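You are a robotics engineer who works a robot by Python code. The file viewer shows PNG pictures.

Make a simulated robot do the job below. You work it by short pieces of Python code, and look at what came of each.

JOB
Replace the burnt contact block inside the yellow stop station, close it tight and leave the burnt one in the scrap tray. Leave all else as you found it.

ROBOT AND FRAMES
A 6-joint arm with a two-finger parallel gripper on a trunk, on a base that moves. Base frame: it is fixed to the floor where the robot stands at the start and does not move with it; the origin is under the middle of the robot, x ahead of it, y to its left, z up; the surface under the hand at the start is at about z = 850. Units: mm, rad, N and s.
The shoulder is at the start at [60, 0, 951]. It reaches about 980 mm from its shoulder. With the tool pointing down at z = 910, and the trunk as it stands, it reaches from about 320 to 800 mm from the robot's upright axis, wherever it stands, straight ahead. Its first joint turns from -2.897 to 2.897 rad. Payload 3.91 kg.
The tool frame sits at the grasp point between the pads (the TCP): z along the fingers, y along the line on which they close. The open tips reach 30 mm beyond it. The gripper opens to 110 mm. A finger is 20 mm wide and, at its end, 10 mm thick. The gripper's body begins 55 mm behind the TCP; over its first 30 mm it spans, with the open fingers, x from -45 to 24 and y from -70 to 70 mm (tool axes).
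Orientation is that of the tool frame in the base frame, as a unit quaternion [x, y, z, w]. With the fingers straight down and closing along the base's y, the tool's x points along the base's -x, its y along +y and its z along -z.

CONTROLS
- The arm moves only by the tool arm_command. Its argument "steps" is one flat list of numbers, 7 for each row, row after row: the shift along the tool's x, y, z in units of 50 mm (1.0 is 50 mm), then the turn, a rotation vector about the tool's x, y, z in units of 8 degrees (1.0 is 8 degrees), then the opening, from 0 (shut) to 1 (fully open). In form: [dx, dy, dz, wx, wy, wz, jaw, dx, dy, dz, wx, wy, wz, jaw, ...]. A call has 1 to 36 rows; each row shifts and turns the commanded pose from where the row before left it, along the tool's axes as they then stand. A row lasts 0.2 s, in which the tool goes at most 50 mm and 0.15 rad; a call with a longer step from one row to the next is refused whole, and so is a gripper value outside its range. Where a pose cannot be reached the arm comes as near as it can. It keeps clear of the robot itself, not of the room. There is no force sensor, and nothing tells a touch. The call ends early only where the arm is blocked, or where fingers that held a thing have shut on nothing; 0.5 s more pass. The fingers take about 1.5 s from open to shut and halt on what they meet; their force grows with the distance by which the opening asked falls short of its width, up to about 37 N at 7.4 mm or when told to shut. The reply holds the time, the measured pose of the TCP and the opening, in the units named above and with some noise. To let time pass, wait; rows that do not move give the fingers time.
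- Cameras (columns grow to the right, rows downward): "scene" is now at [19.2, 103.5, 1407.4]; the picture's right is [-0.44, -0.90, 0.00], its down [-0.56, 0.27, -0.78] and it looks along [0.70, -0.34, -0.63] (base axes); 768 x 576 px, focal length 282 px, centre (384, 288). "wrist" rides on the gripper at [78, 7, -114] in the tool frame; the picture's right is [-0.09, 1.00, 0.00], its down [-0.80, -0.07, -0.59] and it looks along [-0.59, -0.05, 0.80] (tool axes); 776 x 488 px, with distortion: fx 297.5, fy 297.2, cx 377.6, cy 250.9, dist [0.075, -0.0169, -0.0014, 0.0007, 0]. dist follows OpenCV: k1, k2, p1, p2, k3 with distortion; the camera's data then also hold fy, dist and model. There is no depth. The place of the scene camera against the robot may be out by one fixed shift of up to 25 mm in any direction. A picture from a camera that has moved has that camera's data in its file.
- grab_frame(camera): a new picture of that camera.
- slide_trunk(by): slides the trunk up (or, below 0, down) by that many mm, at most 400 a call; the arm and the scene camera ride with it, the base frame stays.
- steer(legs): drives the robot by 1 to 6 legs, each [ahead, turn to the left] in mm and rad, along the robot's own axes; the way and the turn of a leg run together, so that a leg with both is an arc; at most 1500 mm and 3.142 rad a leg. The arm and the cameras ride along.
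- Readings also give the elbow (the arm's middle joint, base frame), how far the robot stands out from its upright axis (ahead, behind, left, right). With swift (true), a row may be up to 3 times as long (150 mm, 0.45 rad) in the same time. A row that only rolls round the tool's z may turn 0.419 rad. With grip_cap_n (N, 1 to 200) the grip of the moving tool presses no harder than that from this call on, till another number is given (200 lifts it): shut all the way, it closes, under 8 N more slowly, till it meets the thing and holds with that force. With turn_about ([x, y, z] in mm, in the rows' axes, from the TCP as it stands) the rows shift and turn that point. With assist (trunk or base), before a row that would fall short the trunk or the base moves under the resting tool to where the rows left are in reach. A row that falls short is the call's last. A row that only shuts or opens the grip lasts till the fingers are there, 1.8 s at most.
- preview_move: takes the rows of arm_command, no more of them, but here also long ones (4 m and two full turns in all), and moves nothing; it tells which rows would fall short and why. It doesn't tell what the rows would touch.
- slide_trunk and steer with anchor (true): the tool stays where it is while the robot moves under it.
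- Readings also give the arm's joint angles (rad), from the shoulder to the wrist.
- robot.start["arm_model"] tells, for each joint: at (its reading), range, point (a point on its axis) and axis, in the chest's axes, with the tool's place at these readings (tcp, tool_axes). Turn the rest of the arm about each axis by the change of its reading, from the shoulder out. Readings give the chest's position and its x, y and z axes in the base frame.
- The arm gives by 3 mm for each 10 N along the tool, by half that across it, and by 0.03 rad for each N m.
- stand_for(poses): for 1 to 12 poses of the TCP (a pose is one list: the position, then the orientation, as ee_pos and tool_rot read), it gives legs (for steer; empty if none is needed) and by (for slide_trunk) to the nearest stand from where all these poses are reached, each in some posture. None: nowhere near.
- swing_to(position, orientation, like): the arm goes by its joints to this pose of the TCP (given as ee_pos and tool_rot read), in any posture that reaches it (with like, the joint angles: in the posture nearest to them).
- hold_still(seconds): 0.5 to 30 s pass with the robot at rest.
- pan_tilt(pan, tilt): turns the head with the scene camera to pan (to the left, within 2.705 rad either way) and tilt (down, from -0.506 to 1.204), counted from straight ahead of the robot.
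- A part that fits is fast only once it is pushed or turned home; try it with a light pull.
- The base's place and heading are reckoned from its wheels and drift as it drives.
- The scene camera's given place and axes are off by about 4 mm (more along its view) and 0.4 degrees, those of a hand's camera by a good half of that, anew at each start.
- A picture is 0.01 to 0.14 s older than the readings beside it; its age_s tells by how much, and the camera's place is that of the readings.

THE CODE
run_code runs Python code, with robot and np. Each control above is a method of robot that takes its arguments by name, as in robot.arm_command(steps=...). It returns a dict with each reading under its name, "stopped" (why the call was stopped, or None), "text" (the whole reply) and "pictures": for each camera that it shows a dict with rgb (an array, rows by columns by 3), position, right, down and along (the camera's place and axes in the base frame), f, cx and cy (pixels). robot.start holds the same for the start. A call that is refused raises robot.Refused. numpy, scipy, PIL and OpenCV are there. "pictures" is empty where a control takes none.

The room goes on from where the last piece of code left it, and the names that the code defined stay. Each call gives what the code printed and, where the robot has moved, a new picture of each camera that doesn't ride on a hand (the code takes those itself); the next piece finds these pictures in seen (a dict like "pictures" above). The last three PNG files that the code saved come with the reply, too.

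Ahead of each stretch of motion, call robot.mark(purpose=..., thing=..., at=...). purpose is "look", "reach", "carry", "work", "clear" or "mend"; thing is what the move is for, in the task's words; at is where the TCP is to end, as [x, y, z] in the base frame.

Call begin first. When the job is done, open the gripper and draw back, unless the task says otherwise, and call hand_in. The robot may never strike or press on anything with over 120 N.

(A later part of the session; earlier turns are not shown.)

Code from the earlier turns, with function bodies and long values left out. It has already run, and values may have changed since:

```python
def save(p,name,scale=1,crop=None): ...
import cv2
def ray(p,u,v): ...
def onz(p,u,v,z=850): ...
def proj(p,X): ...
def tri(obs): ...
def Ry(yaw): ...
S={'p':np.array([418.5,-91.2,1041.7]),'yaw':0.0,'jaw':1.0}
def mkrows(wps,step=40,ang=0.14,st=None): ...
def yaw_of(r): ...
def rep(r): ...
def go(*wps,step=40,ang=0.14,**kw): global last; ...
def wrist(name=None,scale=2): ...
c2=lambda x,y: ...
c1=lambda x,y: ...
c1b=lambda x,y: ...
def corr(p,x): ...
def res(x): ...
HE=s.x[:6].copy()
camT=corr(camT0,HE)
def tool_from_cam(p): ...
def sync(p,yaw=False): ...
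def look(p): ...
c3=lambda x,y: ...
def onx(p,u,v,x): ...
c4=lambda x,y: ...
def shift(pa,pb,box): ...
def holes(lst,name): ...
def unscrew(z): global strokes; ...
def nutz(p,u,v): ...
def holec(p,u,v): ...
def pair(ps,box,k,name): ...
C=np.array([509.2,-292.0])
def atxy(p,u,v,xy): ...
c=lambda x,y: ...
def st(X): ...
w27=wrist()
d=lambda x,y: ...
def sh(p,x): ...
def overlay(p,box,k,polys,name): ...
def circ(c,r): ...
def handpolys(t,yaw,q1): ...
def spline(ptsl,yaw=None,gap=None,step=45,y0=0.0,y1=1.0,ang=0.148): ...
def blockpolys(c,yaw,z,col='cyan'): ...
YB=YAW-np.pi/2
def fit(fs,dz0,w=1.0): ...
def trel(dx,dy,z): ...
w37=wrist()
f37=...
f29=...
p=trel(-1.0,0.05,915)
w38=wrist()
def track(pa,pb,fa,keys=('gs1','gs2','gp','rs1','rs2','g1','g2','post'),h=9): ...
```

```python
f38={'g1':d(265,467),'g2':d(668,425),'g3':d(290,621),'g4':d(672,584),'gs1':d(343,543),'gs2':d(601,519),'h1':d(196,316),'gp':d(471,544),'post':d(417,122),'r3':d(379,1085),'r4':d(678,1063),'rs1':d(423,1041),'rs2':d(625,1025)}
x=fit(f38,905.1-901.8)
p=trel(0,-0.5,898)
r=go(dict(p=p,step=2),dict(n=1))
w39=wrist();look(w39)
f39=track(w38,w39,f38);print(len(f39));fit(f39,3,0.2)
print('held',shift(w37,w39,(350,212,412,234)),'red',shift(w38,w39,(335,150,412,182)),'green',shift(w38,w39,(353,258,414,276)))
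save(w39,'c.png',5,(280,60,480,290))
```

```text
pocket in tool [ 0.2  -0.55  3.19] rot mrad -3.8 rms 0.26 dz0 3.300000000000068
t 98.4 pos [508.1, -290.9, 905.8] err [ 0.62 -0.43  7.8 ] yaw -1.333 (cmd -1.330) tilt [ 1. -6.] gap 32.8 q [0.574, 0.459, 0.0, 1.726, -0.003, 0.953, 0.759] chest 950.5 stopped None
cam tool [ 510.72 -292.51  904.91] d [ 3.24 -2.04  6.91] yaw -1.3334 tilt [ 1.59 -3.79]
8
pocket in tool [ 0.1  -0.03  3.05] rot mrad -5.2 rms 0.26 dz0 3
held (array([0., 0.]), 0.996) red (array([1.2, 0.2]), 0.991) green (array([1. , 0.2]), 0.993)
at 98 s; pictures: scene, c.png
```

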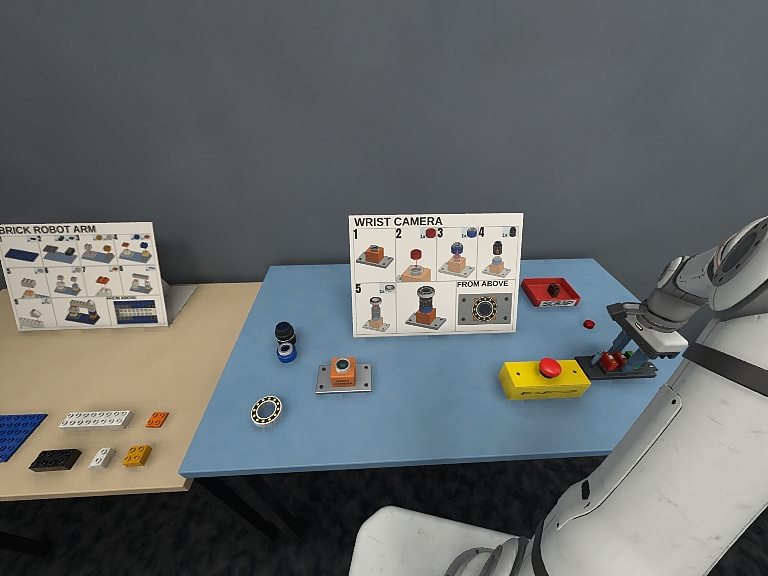

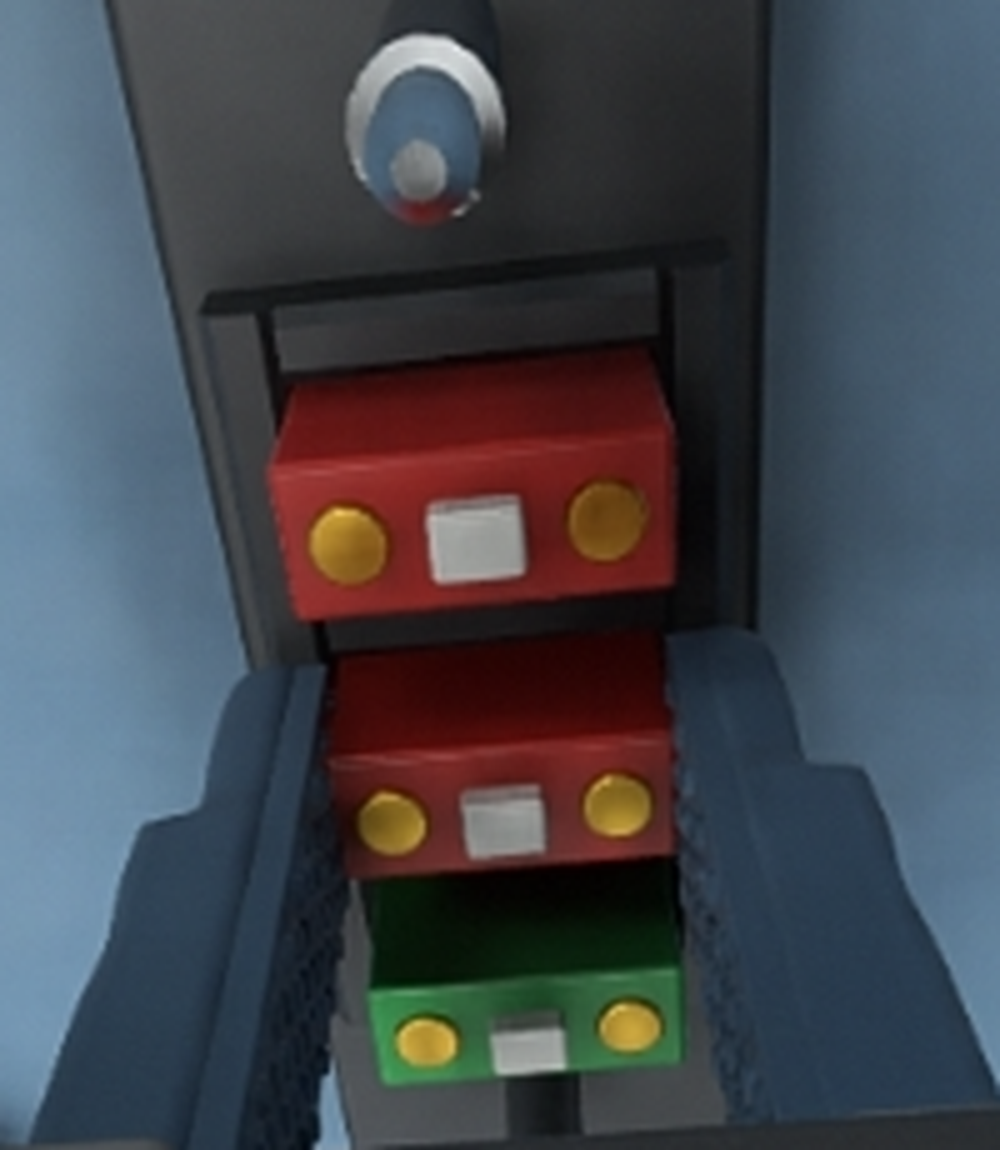

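```python
r=go(dict(p=trel(0,0,904),step=6),dict(p=trel(0,0,906.8),step=1.5),dict(n=1))
w40=wrist();look(w40)
print('held',shift(w39,w40,(350,212,412,234)),'red',shift(w39,w40,(335,150,412,182)),'green',shift(w39,w40,(353,258,414,276)))
```

```text
t 99.4 pos [508.3, -289.6, 906.0] err [ 0.82  0.87 -0.8 ] yaw -1.331 (cmd -1.330) tilt [-1. -2.] gap 32.8 q [0.574, 0.456, 0.0, 1.726, -0.003, 0.958, 0.759] chest 951.1 stopped None
cam tool [ 510.4  -291.14  905.32] d [ 2.92 -0.67 -1.48] yaw -1.3322 tilt [-0.25 -1.59]
held (array([0., 0.]), 0.999) red (array([-0.2, -0.8]), 0.992) green (array([-0.2, -0.8]), 0.99)
at 99 s; pictures: scene
```

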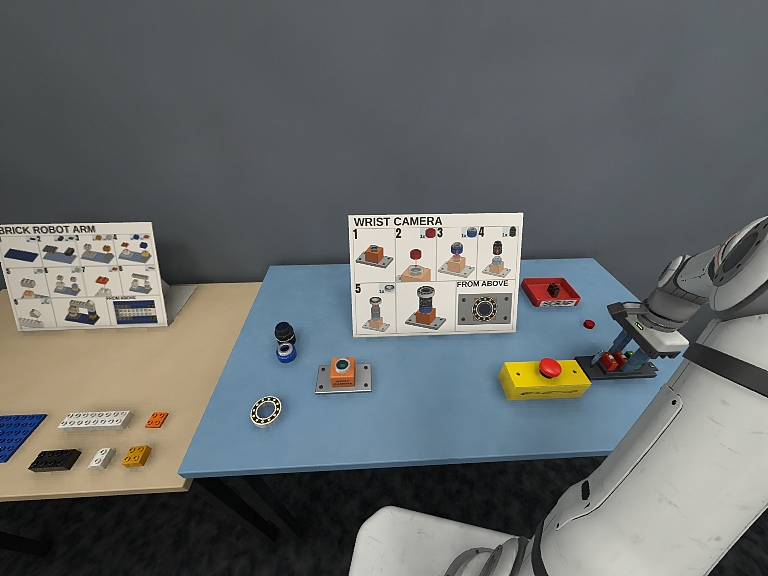

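```python
r=go(dict(p=trel(0,0,908.0)),dict(n=1))
w41=wrist();look(w41)
print('held',shift(w40,w41,(350,212,412,234)),'red',shift(w40,w41,(335,150,412,182)),'green',shift(w40,w41,(353,258,414,276)))
```

```text
t 99.8 pos [509.5, -291.2, 907.0] err [ 2.02 -0.73 -1.  ] yaw -1.331 (cmd -1.330) tilt [-1. -2.] gap 32.8 q [0.574, 0.456, 0.0, 1.726, -0.002, 0.96, 0.759] chest 951.2 stopped None
cam tool [ 509.89 -292.65  907.29] d [ 2.42 -2.18 -0.71] yaw -1.3324 tilt [-0.12 -2.48]
held (array([0., 0.]), 0.999) red (array([-0.2, -0.8]), 0.99) green (array([-0.2, -1. ]), 0.989)
at 100 s; pictures: scene
```

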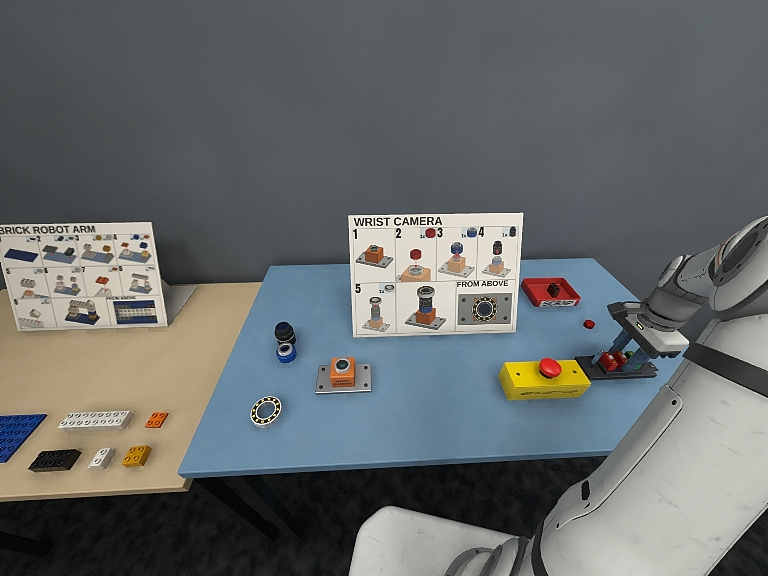

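```python
def screw(p,u,v,h=11,green=False):
    u,v=int(round(u)),int(round(v))
    a=np.asarray(p['rgb']).astype(np.float32)[v-h:v+h,u-h:u+h];k=8
    a=cv2.resize(a,None,fx=k,fy=k,interpolation=cv2.INTER_CUBIC)
    q=(a[...,1]+1)/(a[...,0]+a[...,1]+2)
    if green:q=1-q
    yy,xx=np.mgrid[:2*h*k,:2*h*k];rr=np.hypot(xx-h*k,yy-h*k)/k
    thr=(np.median(q[rr<3])+np.median(q[(rr>8.5)&(rr<9.5)&(abs(yy-h*k)<4*k)]))/2
    m=((q>thr)&(rr<9.5)&(a[...,2]<a[...,1]*0.75)).astype(np.uint8)
    m=cv2.morphologyEx(m,cv2.MORPH_OPEN,cv2.getStructuringElement(cv2.MORPH_ELLIPSE,(41,41)))
    return u-h+(xx[m>0].mean()+.5)/k,v-h+(yy[m>0].mean()+.5)/k
def blocks(p,f):
    out=[]
    for a,b,g in((f['gs1'],f['gs2'],False),(d(391,822),d(618,804),False),(f['rs1'],f['rs2'],True)):
        A=screw(p,*a,green=g);B=screw(p,*b,green=g)
        w_=np.linalg.norm(onz(camT,*A,14)-onz(camT,*B,14));z=camT['position'][2]+(14-camT['position'][2])*22/w_
        out.append(np.r_[(onz(camT,*A,z)+onz(camT,*B,z))/2,(onz(camT,*A,14)+onz(camT,*B,14))[:2]/2])
    return np.array(out)
for p in (w38,w39,w40,w41): print(blocks(p,track(w38,p,f38)))
```

```text
[[ 29.07  -0.49  11.77  28.22  -0.59]
 [  0.48  -0.01  12.55  -0.4   -0.06]
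 [-28.04  -0.25  13.69 -28.29  -0.27]]
[[ 29.1    0.03  11.24  28.05  -0.08]
 [  0.47  -0.    12.56  -0.4   -0.06]
 [-27.82   0.28  13.3  -28.4    0.25]]
[[ 29.02  -0.1   12.46  28.44  -0.16]
 [  0.42  -0.    12.63  -0.41  -0.06]
 [-27.88   0.13  14.11 -27.79   0.14]]
[[ 28.95  -0.27  13.59  28.79  -0.29]
 [  0.45  -0.01  12.59  -0.41  -0.07]
 [-27.97  -0.05  15.11 -27.07  -0.01]]
at 100 s; pictures: none, as the robot has not moved
```

```python
robot.mark(purpose='work',thing='new contact block',at=[*C,904.5])
r=go(dict(p=trel(0,0,916),step=4))
w42=wrist();look(w42);x=fit(track(w37,w42,f37),13.3,0.3)
p=trel(x[0]-0.1,x[1],912)
r=go(dict(p=p,yaw=S['yaw']+0.003,step=2.5),dict(p=[p[0],p[1],893],step=2.4),dict(n=2))
w43=wrist();look(w43)
print('held',shift(w39,w43,(350,212,412,234)),'red',shift(w39,w43,(335,150,412,182)),'green',shift(w39,w43,(353,258,414,276)))
save(w43,'c.png',5,(280,60,480,290))
```

```text
t 100.6 pos [509.8, -291.7, 915.7] err [ 2.32 -1.23 -0.3 ] yaw -1.331 (cmd -1.330) tilt [-1. -2.] gap 32.8 q [0.574, 0.445, 0.0, 1.716, -0.003, 0.979, 0.759] chest 951.2 stopped None
cam tool [ 510.17 -291.8   915.39] d [ 2.7  -1.33 -0.61] yaw -1.3327 tilt [-0.14 -1.19]
pocket in tool [ 0.21 -0.47 12.54] rot mrad -3.0 rms 0.25 dz0 13.3
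t 103.0 pos [508.4, -290.4, 904.6] err [ 1.41  0.07 11.6 ] yaw -1.323 (cmd -1.327) tilt [ 4. -5.] gap 32.8 q [0.574, 0.461, 0.0, 1.726, -0.003, 0.951, 0.752] chest 951.2 stopped None
cam tool [ 509.6  -290.86  906.13] d [ 2.61 -0.39 13.13] yaw -1.3252 tilt [ 2.09 -5.17]
held (array([0., 0.]), 0.999) red (array([1.2, 0. ]), 0.993) green (array([0.2, 0. ]), 0.996)
at 103 s; pictures: scene, c.png
```

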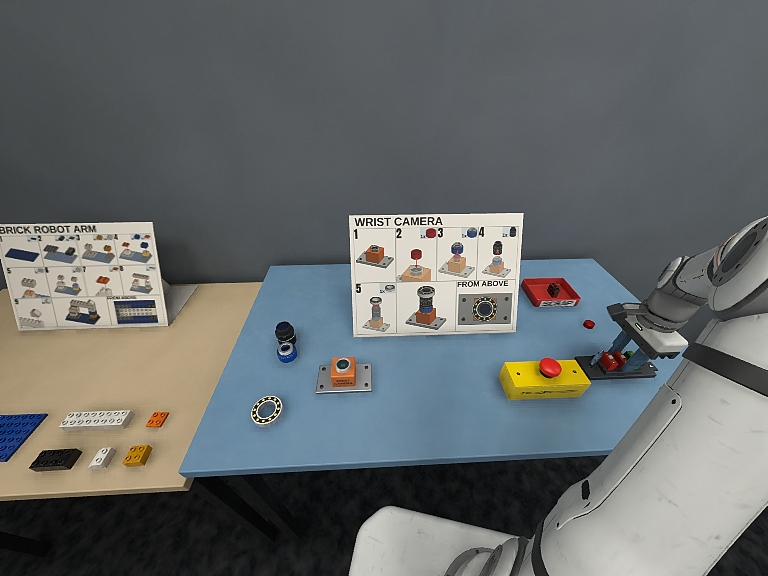

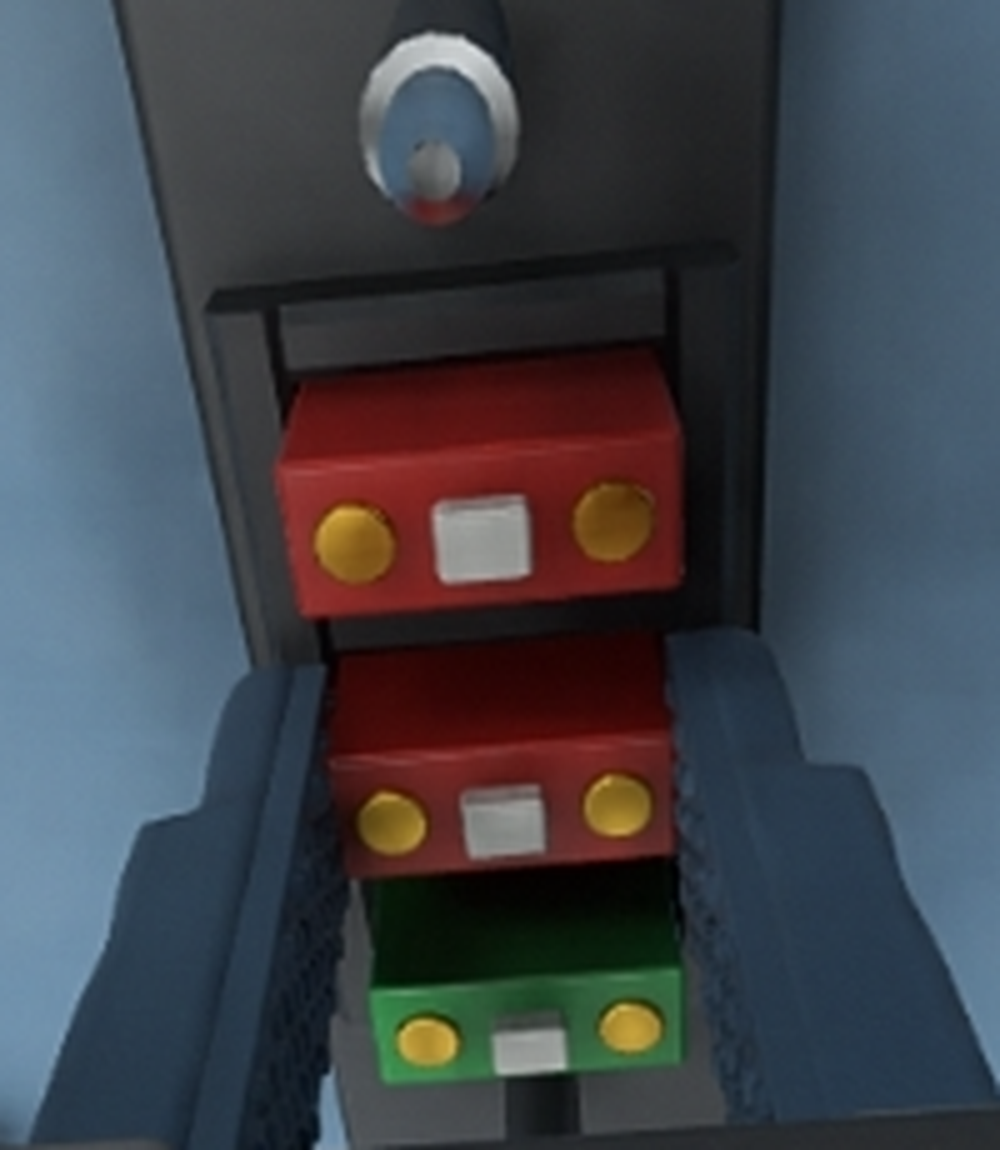

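```python
r=go(dict(p=trel(0,0,905.5),step=4.5))
w44=wrist();look(w44)
print('held',shift(w43,w44,(350,212,412,234)),'red',shift(w43,w44,(335,150,412,182)),'green',shift(w43,w44,(353,258,414,276)))
r=go(dict(p=trel(0,0,907.3),step=1),dict(n=1))
w45=wrist();look(w45)
print('held',shift(w44,w45,(350,212,412,234)),'red',shift(w44,w45,(335,150,412,182)),'green',shift(w44,w45,(353,258,414,276)))
for p in (w43,w44,w45): print(blocks(p,track(w38,p,f38))[:,2])
```

```text
t 103.9 pos [508.6, -290.6, 904.8] err [ 1.61 -0.13 -0.7 ] yaw -1.323 (cmd -1.327) tilt [-1. -2.] gap 32.8 q [0.574, 0.456, 0.0, 1.726, -0.003, 0.958, 0.75] chest 950.0 stopped None
cam tool [ 510.76 -291.45  905.74] d [ 3.77 -0.97  0.24] yaw -1.3241 tilt [-1.7  -0.75]
held (array([0., 0.]), 0.999) red (array([-0.2, -0.6]), 0.992) green (array([-0.2, -0.2]), 0.992)
t 104.6 pos [509.0, -290.7, 907.1] err [ 2.01 -0.23 -0.2 ] yaw -1.323 (cmd -1.327) tilt [-1. -2.] gap 32.8 q [0.574, 0.456, 0.0, 1.726, -0.003, 0.96, 0.75] chest 950.4 stopped None
cam tool [ 510.11 -292.08  905.74] d [ 3.12 -1.61 -1.56] yaw -1.3261 tilt [-1.62 -0.84]
held (array([0., 0.]), 0.999) red (array([-0.2, -0.8]), 0.992) green (array([-0.2, -1.2]), 0.989)
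[11.34 12.51 13.15]
[12.   12.63 13.36]
[12.7  12.7  14.58]
at 105 s; pictures: scene
```

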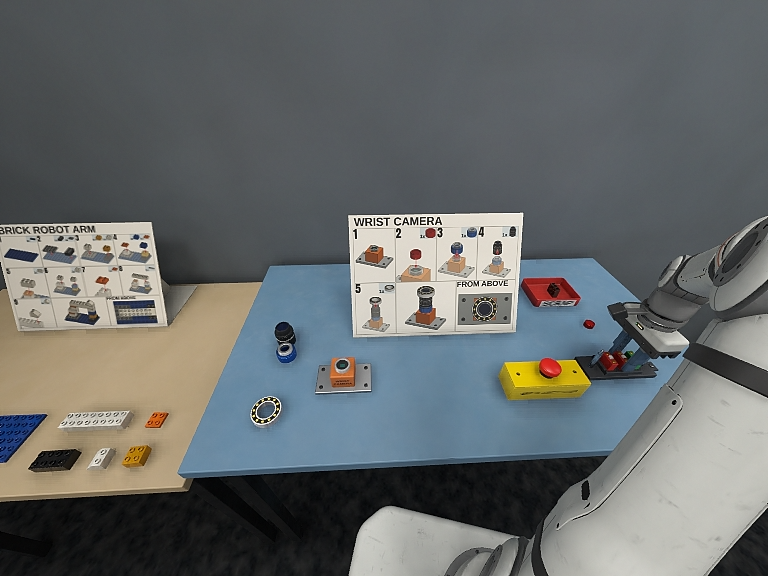

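```python
def ecc(pa,pb,box):
    s0,_=shift(pa,pb,box);x0,y0,x1,y1=box
    A=np.asarray(pa['rgb']).astype(np.float32).mean(2)[y0:y1,x0:x1];B=np.asarray(pb['rgb']).astype(np.float32).mean(2)
    M=np.array([[1,0,x0+s0[0]],[0,1,y0+s0[1]]],np.float32)
    _,M=cv2.findTransformECC(A,B,M,cv2.MOTION_TRANSLATION,(3,100,1e-6),None,3)
    return M[:,2]-[x0,y0]
def rel(p,ref=w39): print('  cmd',S['p'][2],'held',ecc(ref,p,(350,212,412,234)),'red',ecc(ref,p,(335,150,412,182)),'green',ecc(ref,p,(353,258,414,276)),'post',ecc(ref,p,(345,62,385,108)))
robot.mark(purpose='work',thing='new contact block',at=[*C,904.5])
r=go(dict(p=trel(0,0,917),step=5),dict(p=trel(0,0,931),step=14))
r=go(dict(p=trel(0,0,916),step=8),dict(p=trel(0,0,907.3),step=3))
w46=wrist();rel(w46);rel(w45)
r=go(dict(p=trel(0,0,897),step=2.2),dict(n=2))
w47=wrist();rel(w47)
r=go(dict(p=trel(0,0,904.6),step=2.6))
w48=wrist();rel(w48)
```

```text
t 105.7 pos [509.2, -291.1, 932.1] err [ 2.21 -0.63  1.1 ] yaw -1.323 (cmd -1.327) tilt [-1. -2.] gap 32.8 q [0.576, 0.426, 0.0, 1.698, -0.003, 1.018, 0.75] chest 950.4 stopped None
t 107.2 pos [508.4, -290.6, 907.3] err [ 1.41 -0.13  0.  ] yaw -1.323 (cmd -1.327) tilt [ 0. -3.] gap 32.8 q [0.574, 0.45, 0.0, 1.73, -0.002, 0.958, 0.75] chest 950.4 stopped None
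  cmd 907.3 held [ 0.01 -0.05] red [ 1.47 -0.67] green [ 0.12 -1.54] post [2.86 1.08]
  cmd 907.3 held [ 0.   -0.04] red [ 0.95 -1.57] green [-0.29 -1.45] post [ 2.05 -1.3 ]
t 108.7 pos [509.4, -291.3, 906.1] err [ 2.41 -0.83  9.1 ] yaw -1.324 (cmd -1.327) tilt [-1. -2.] gap 32.8 q [0.574, 0.459, 0.0, 1.726, -0.002, 0.956, 0.749] chest 949.9 stopped None
  cmd 897.0 held [ 0.02 -0.01] red [1.18 0.46] green [-0.1   0.56] post [2.5  0.63]
t 109.7 pos [509.6, -291.7, 906.2] err [ 2.61 -1.23  1.6 ] yaw -1.324 (cmd -1.327) tilt [-3. -0.] gap 32.8 q [0.576, 0.457, 0.0, 1.726, -0.002, 0.958, 0.749] chest 950.5 stopped None
  cmd 904.6 held [ 0.   -0.05] red [ 0.82 -0.78] green [-0.39 -0.25] post [ 2.01 -1.28]
at 110 s; pictures: scene
```

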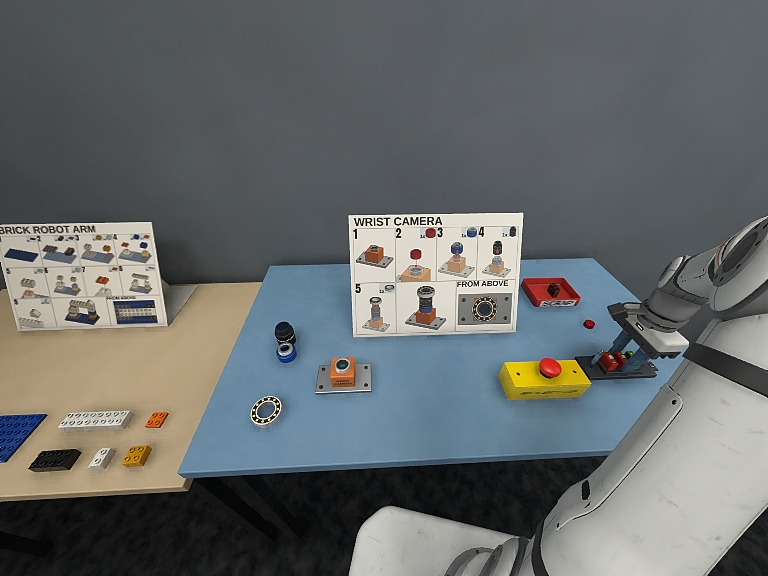

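```python
robot.mark(purpose='clear',thing='new contact block',at=[*C,940])
r=go(dict(gap=48,now=True))
w49=wrist();rel(w49)
r=go(dict(p=trel(0,0,940),step=20))
w50=wrist();look(w50)
pair([w27,w49,w50],(320,90,440,290),4.5,'c.png')
```

```text
t 110.5 pos [508.3, -291.2, 905.2] err [ 1.31 -0.73  0.6 ] yaw -1.324 (cmd -1.327) tilt [-2. -3.] gap 47.6 q [0.574, 0.457, 0.0, 1.73, -0.003, 0.955, 0.75] chest 950.7 stopped None
  cmd 904.6 held [-0.42  1.51] red [0.62 0.67] green [-0.39  1.25] post [ 1.64 -0.24]
t 111.4 pos [507.7, -291.7, 940.1] err [ 0.71 -1.23  0.1 ] yaw -1.324 (cmd -1.327) tilt [-2. -3.] gap 47.6 q [0.576, 0.417, 0.0, 1.689, -0.003, 1.035, 0.749] chest 950.7 stopped None
cam tool [ 509.22 -292.21  938.57] d [ 2.23 -1.74 -1.43] yaw -1.3241 tilt [-0.23 -2.21]
at 111 s; pictures: scene, c.png
```

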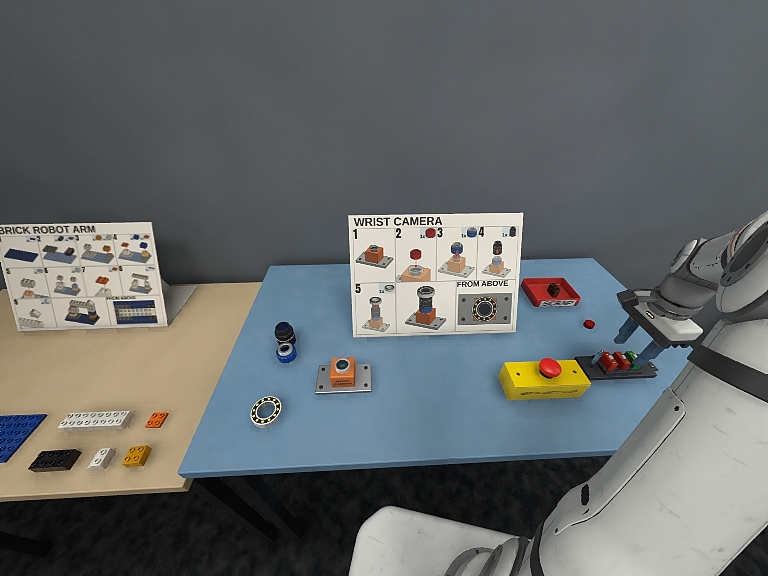

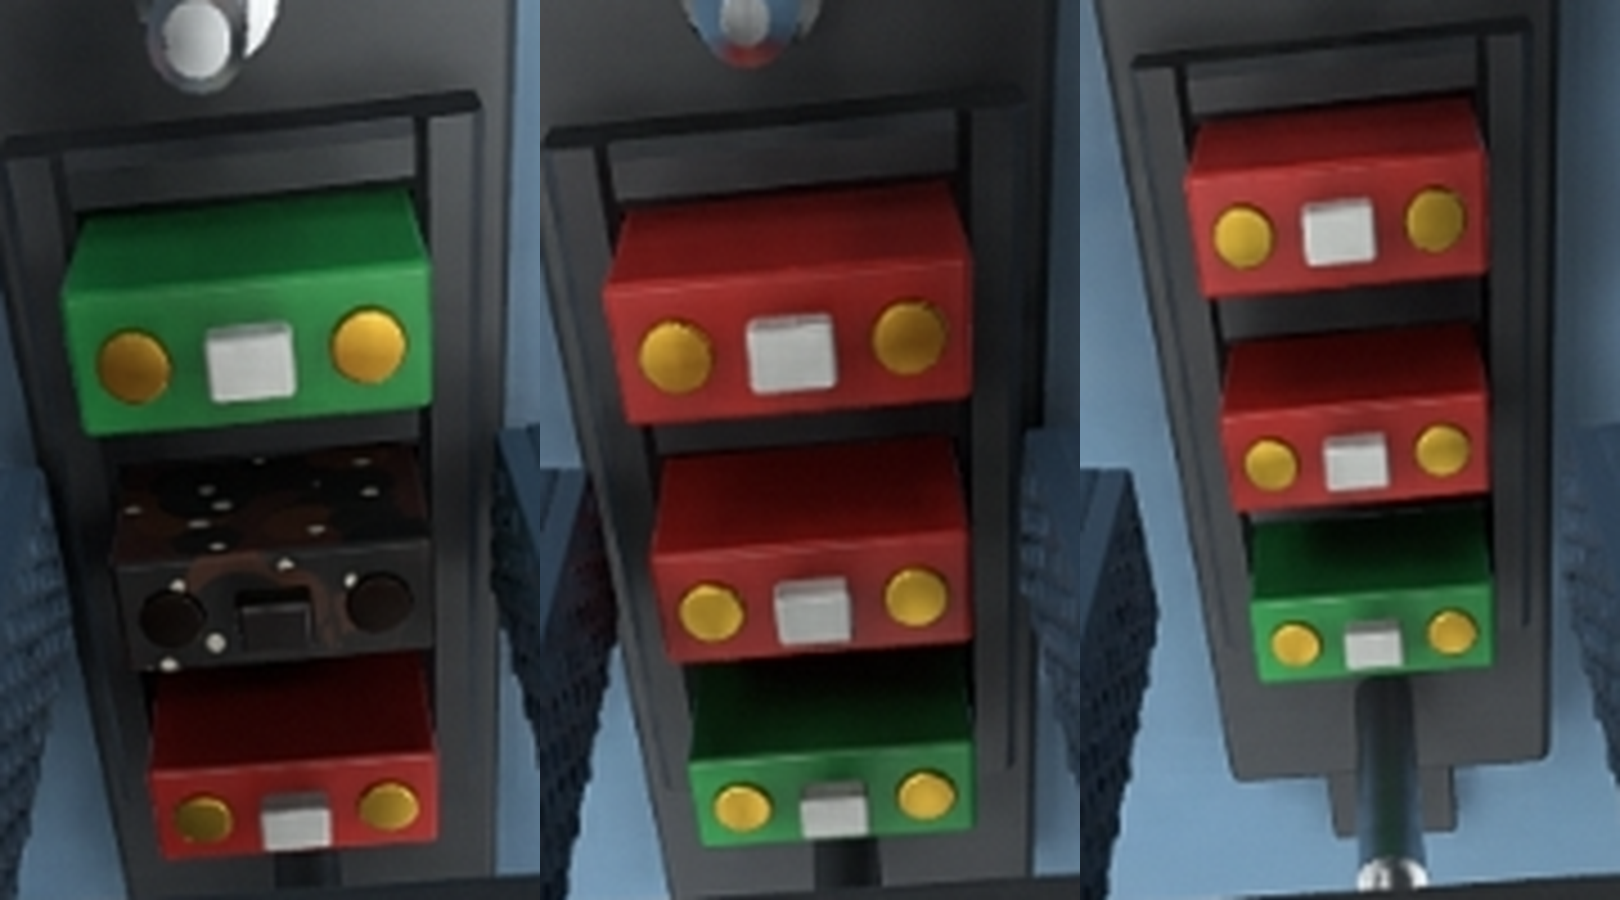

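```python
S['p']=S['p']+[2.3,-1.2,-0.5]
COV=np.array([425.8,-109.8])
robot.mark(purpose='reach',thing='yellow cover of the stop station',at=[*COV,907.5])
r=go(*spline([[505,-280,968],[480,-225,980],[440,-140,980],[*COV,958]],yaw=YB-0.002,gap=82))
w51=wrist('a.png');look(w51)
```

```text
t 113.1 pos [424.6, -109.4, 956.4] err [-1.2  0.4 -1.6] yaw -1.331 (cmd -1.330) tilt [ 0. -3.] gap 82.0 q [0.29, 0.051, 0.0, 2.145, -0.002, 0.944, 1.044] chest 950.7 stopped None
cam tool [ 426.39 -109.57  956.75] d [ 0.59  0.23 -1.25] yaw -1.3332 tilt [ 1.21 -1.73]
at 113 s; pictures: scene, a.png
```

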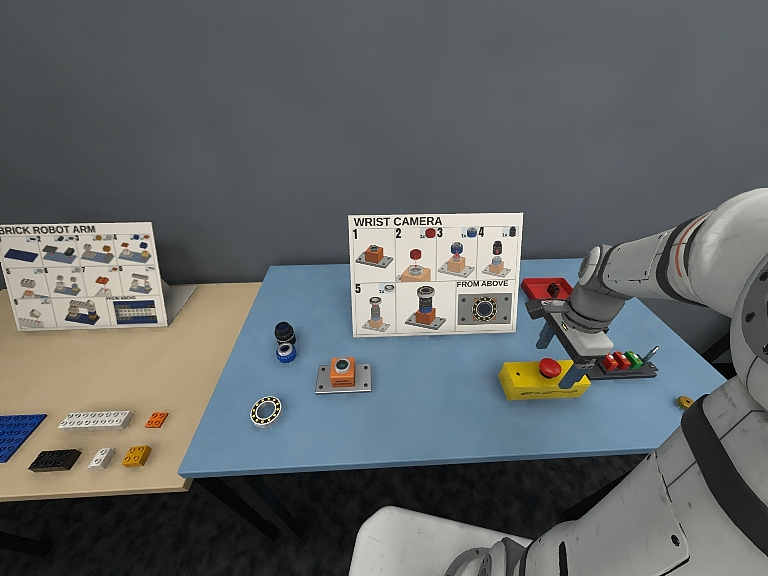

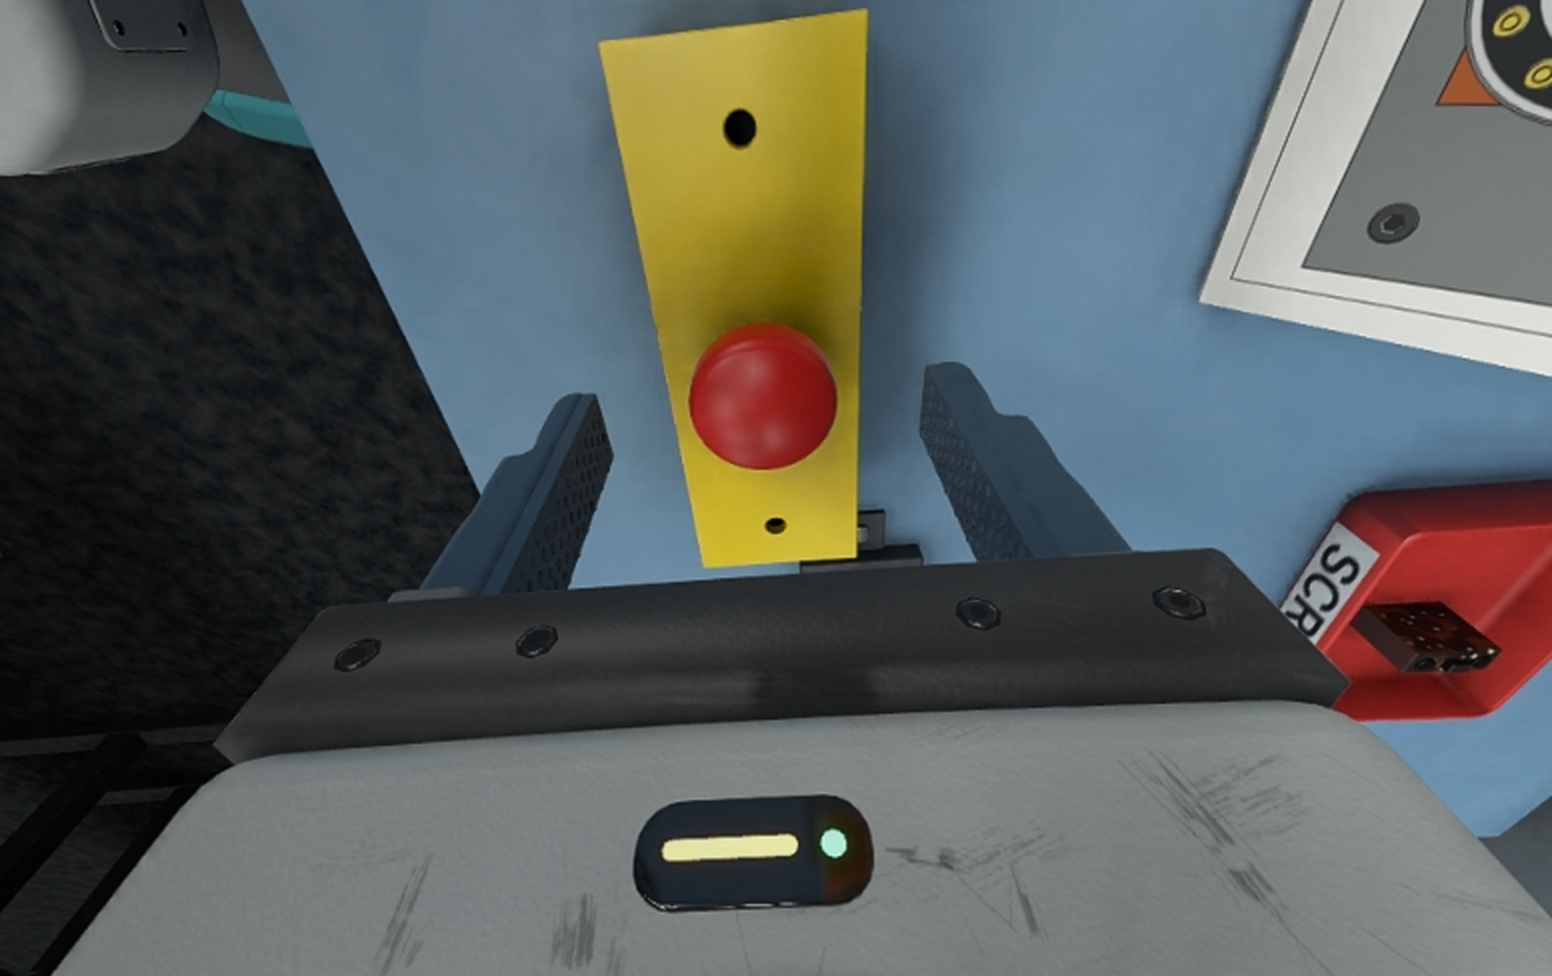

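```python
W=corr(w51,HE)
cs=np.array([onz(W,u/2,v/2,903.2) for u,v in[(598,43),(868,9),(703,568),(857,557)]])
cc=cs.mean(0);cy=np.arctan2(*(cs[2]+cs[3]-cs[0]-cs[1])[[1,0]]);print(cs,cc,cy)
t,_=tool_from_cam(w51)
dxy=cc[:2]-t[:2];print(dxy)
assert np.linalg.norm(dxy)<4
p=S['p'][:2]+dxy
r=go(dict(p=[*p,908.5],gap=74,yaw=S['yaw']+(cy+1.3325)),step=20)
r=go(dict(gap=0,now=True))
w52=wrist('a.png');look(w52)
```

```text
[[ 380.62  -40.11  903.2 ]
 [ 436.24  -26.39  903.2 ]
 [ 416.88 -189.81  903.2 ]
 [ 472.81 -176.05  903.2 ]] [ 426.64 -108.09  903.2 ] -1.3321420379008622
[0.25 1.48]
t 114.1 pos [424.3, -107.6, 909.9] err [-1.75  0.72  1.4 ] yaw -1.327 (cmd -1.329) tilt [-2. -3.] gap 74.4 q [0.288, 0.122, 0.0, 2.211, -0.002, 0.808, 1.042] chest 950.7 stopped None
t 115.3 pos [424.5, -107.6, 909.8] err [-1.55  0.72  1.3 ] yaw -1.327 (cmd -1.329) tilt [-2. -3.] gap 57.6 q [0.286, 0.122, 0.0, 2.211, -0.002, 0.808, 1.042] chest 950.7 stopped None
cam tool [ 425.31 -109.11  907.37] d [-0.74 -0.79 -1.13] yaw -1.3274 tilt [ 0.13 -0.92]
at 115 s; pictures: scene, a.png
```

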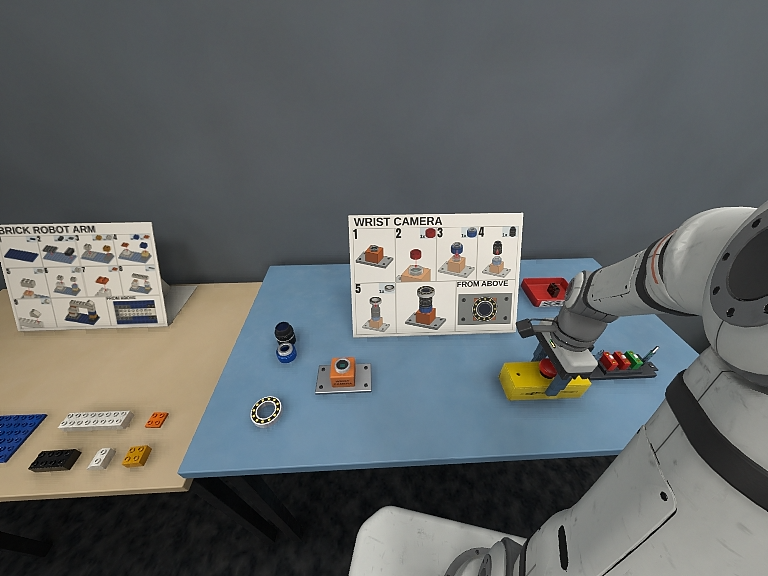

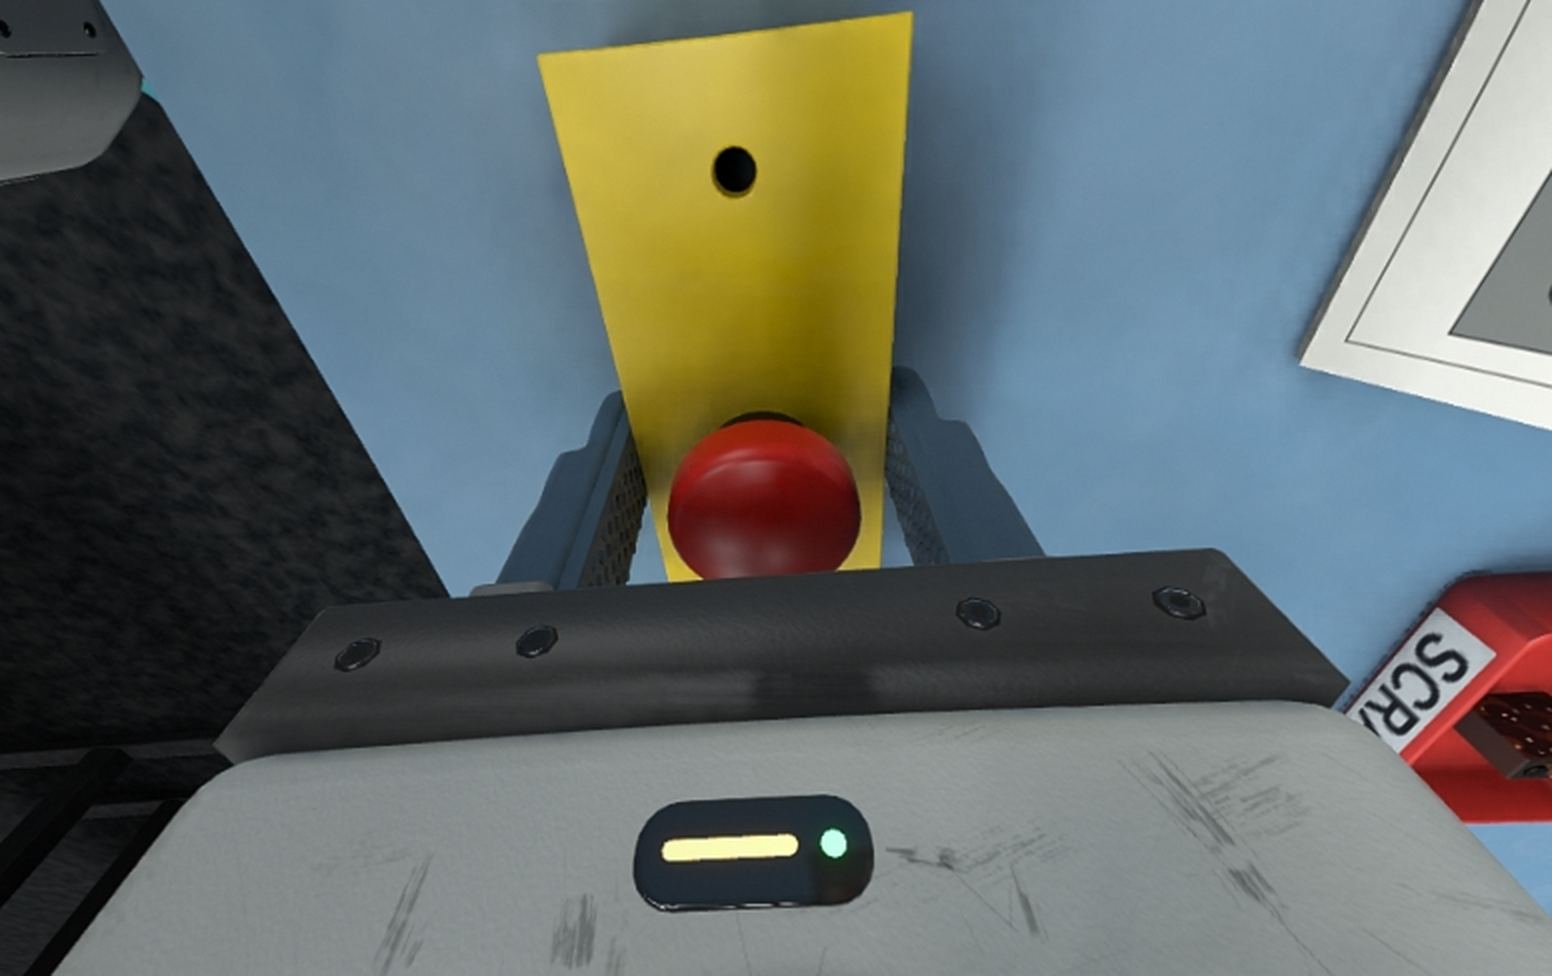

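```python
for z in (5,6.5,8):
    a_,b_=onz(camT,538/2,55/2,z),onz(camT,914/2,11/2,z);print(z,a_,b_,np.linalg.norm(a_-b_),onz(camT,734.5/2,172/2,z))
for z in (3,4.7):
    a_,b_=onz(camT,527/2,40/2,z),onz(camT,918/2,-5/2,z);print('old',z,a_,b_,np.linalg.norm(a_-b_),onz(camT,733.5/2,163/2,z))
hx=onz(camT,734.5/2,172/2,6.5)
CC=np.array([509.4,-291.7])-Ry(YB).apply([hx[0]-60,hx[1],0])[:2];print(CC)
robot.mark(purpose='carry',thing='yellow cover of the stop station',at=[*CC,919.5])
p=S['p'][:2]
r=go(dict(p=[*p,925],step=17),*[dict(p=q,step=50) for q in([427,-111,962],[434,-127,998],[451,-164,1014],[469,-204,1016],[487,-244,1016],[503,-277,1015],[*CC,1008])],dict(p=[*CC,998],step=5))
w53=wrist('a.png');look(w53);print(shift(w52,w53,(335,200,430,280)))
```

```text
5 [ 76.9  -27.87   5.  ] [76.83 28.74  5.  ] 56.60730051442726 [59.38  0.2   5.  ]
6.5 [ 76.92 -28.29   6.5 ] [76.85 29.04  6.5 ] 57.33699149164774 [59.17  0.14  6.5 ]
8 [ 76.93 -28.72   8.  ] [76.86 29.35  8.  ] 58.0666824688682 [58.96  0.08  8.  ]
old 3 [ 78.65 -28.35   3.  ] [78.46 28.75  3.  ] 57.09720818184233 [60.94  0.27  3.  ]
old 4.7 [ 78.7  -28.85   4.7 ] [78.5 29.1  4.7] 57.945935665135735 [60.72  0.2   4.7 ]
[ 509.06 -290.93]
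t 117.7 pos [508.5, -289.6, 996.2] err [-0.56  1.33 -1.8 ] yaw -1.327 (cmd -1.329) tilt [-2. -3.] gap 57.6 q [0.572, 0.365, 0.0, 1.606, -0.002, 1.171, 0.756] chest 950.7 stopped None
cam tool [ 509.11 -290.92  996.07] d [ 0.04  0.01 -1.93] yaw -1.3296 tilt [-1.93  0.11]
(array([0. , 0.2]), 0.975)
at 118 s; pictures: scene, a.png
```

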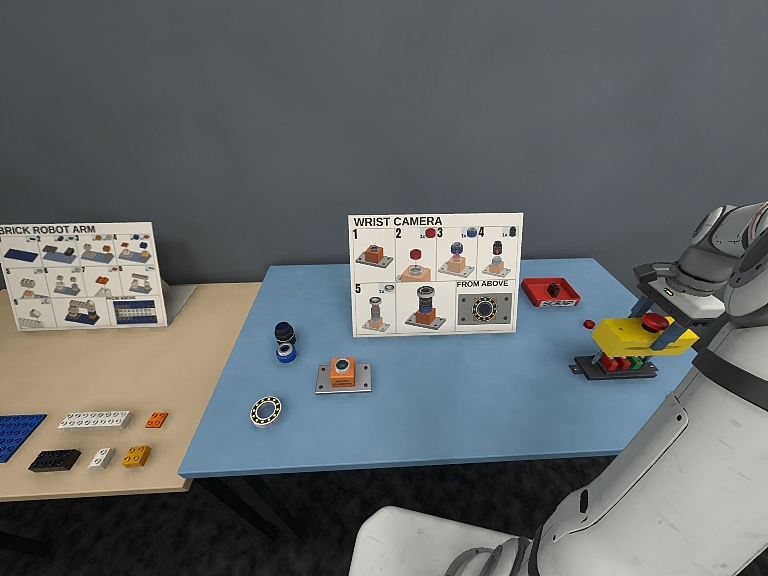

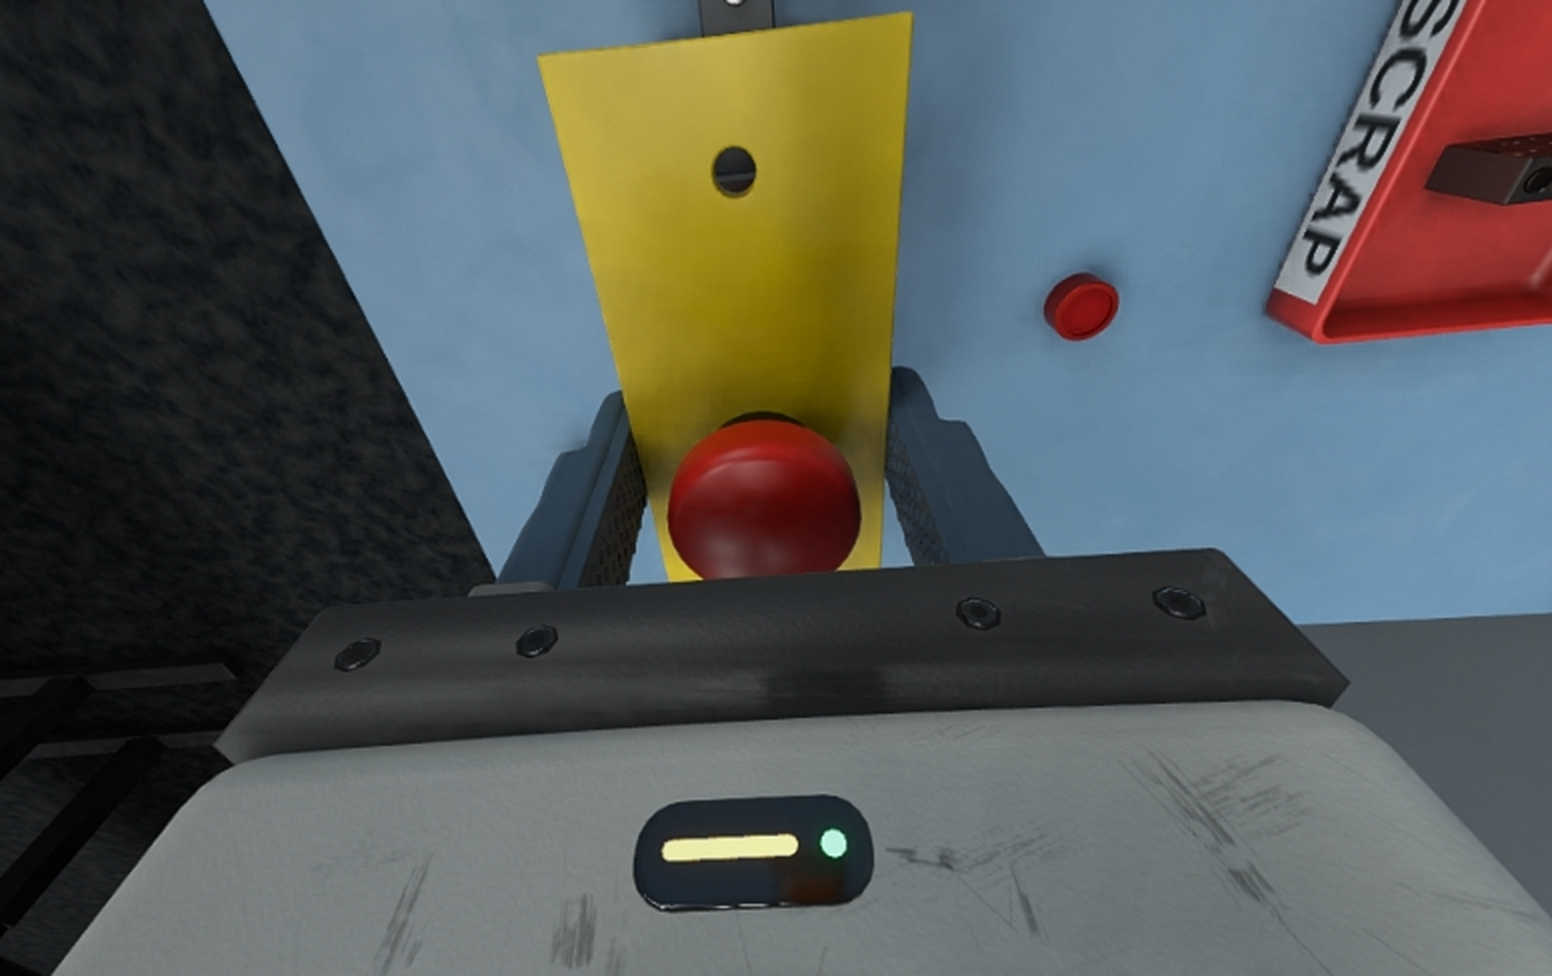

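```python
W=corr(w53,HE);print('ear edges',st(onz(W,701/2,20/2,853)),st(onz(W,775/2,15/2,853)))
r=go(dict(p=[*CC,962],step=18),dict(p=[*CC,941],step=11))
w54=wrist();look(w54);print(shift(w53,w54,(335,200,430,280)))
save(w54,'c.png',8,(310,0,430,120))
```

```text
ear edges [-83.89 -11.49 853.  ] [-82.89  12.48 853.  ]
t 118.9 pos [508.9, -290.3, 940.5] err [-0.16  0.63 -0.5 ] yaw -1.327 (cmd -1.329) tilt [-2. -3.] gap 57.6 q [0.572, 0.417, 0.0, 1.686, -0.002, 1.038, 0.756] chest 950.7 stopped None
cam tool [ 509.66 -290.4   939.48] d [ 0.6   0.53 -1.52] yaw -1.3310 tilt [ 0.35 -2.24]
(array([0., 0.]), 0.997)
at 119 s; pictures: scene, c.png
```

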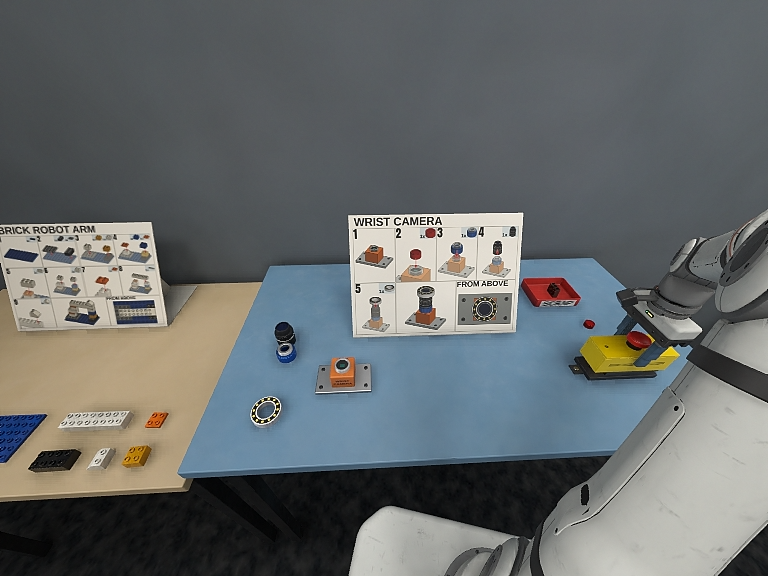

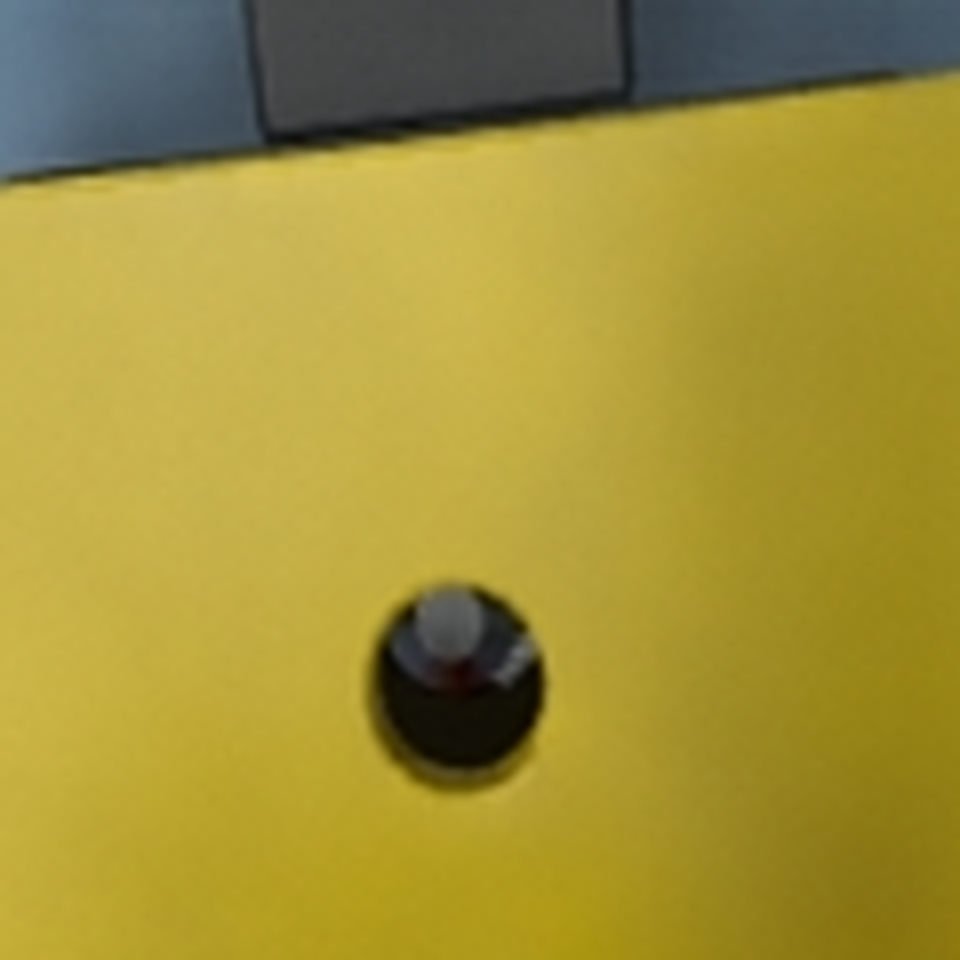

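```python
pin=onz(camT,310+449/8,622/8,21);hole=onz(camT,310+456/8,686/8,6.5);print(pin,hole)
e=pin-hole
assert np.linalg.norm(e[:2])<2.5
p=trel(e[0],e[1]*0.85,937)
r=go(dict(p=p),dict(p=[p[0],p[1],927],step=3.4))
w55=wrist();look(w55);print(shift(w53,w55,(335,200,430,280)))
save(w55,'c.png',8,(310,0,430,120))
```

```text
[59.85 -0.58 21.  ] [59.25  0.07  6.5 ]
t 120.0 pos [508.6, -289.1, 927.0] err [0.21 1.39 0.  ] yaw -1.327 (cmd -1.329) tilt [-2. -3.] gap 57.6 q [0.572, 0.429, 0.0, 1.709, -0.002, 1.004, 0.756] chest 950.7 stopped None
cam tool [ 509.18 -289.77  926.41] d [ 0.79  0.71 -0.59] yaw -1.3295 tilt [-1.38 -0.39]
(array([0., 0.]), 0.997)
at 120 s; pictures: scene, c.png
```

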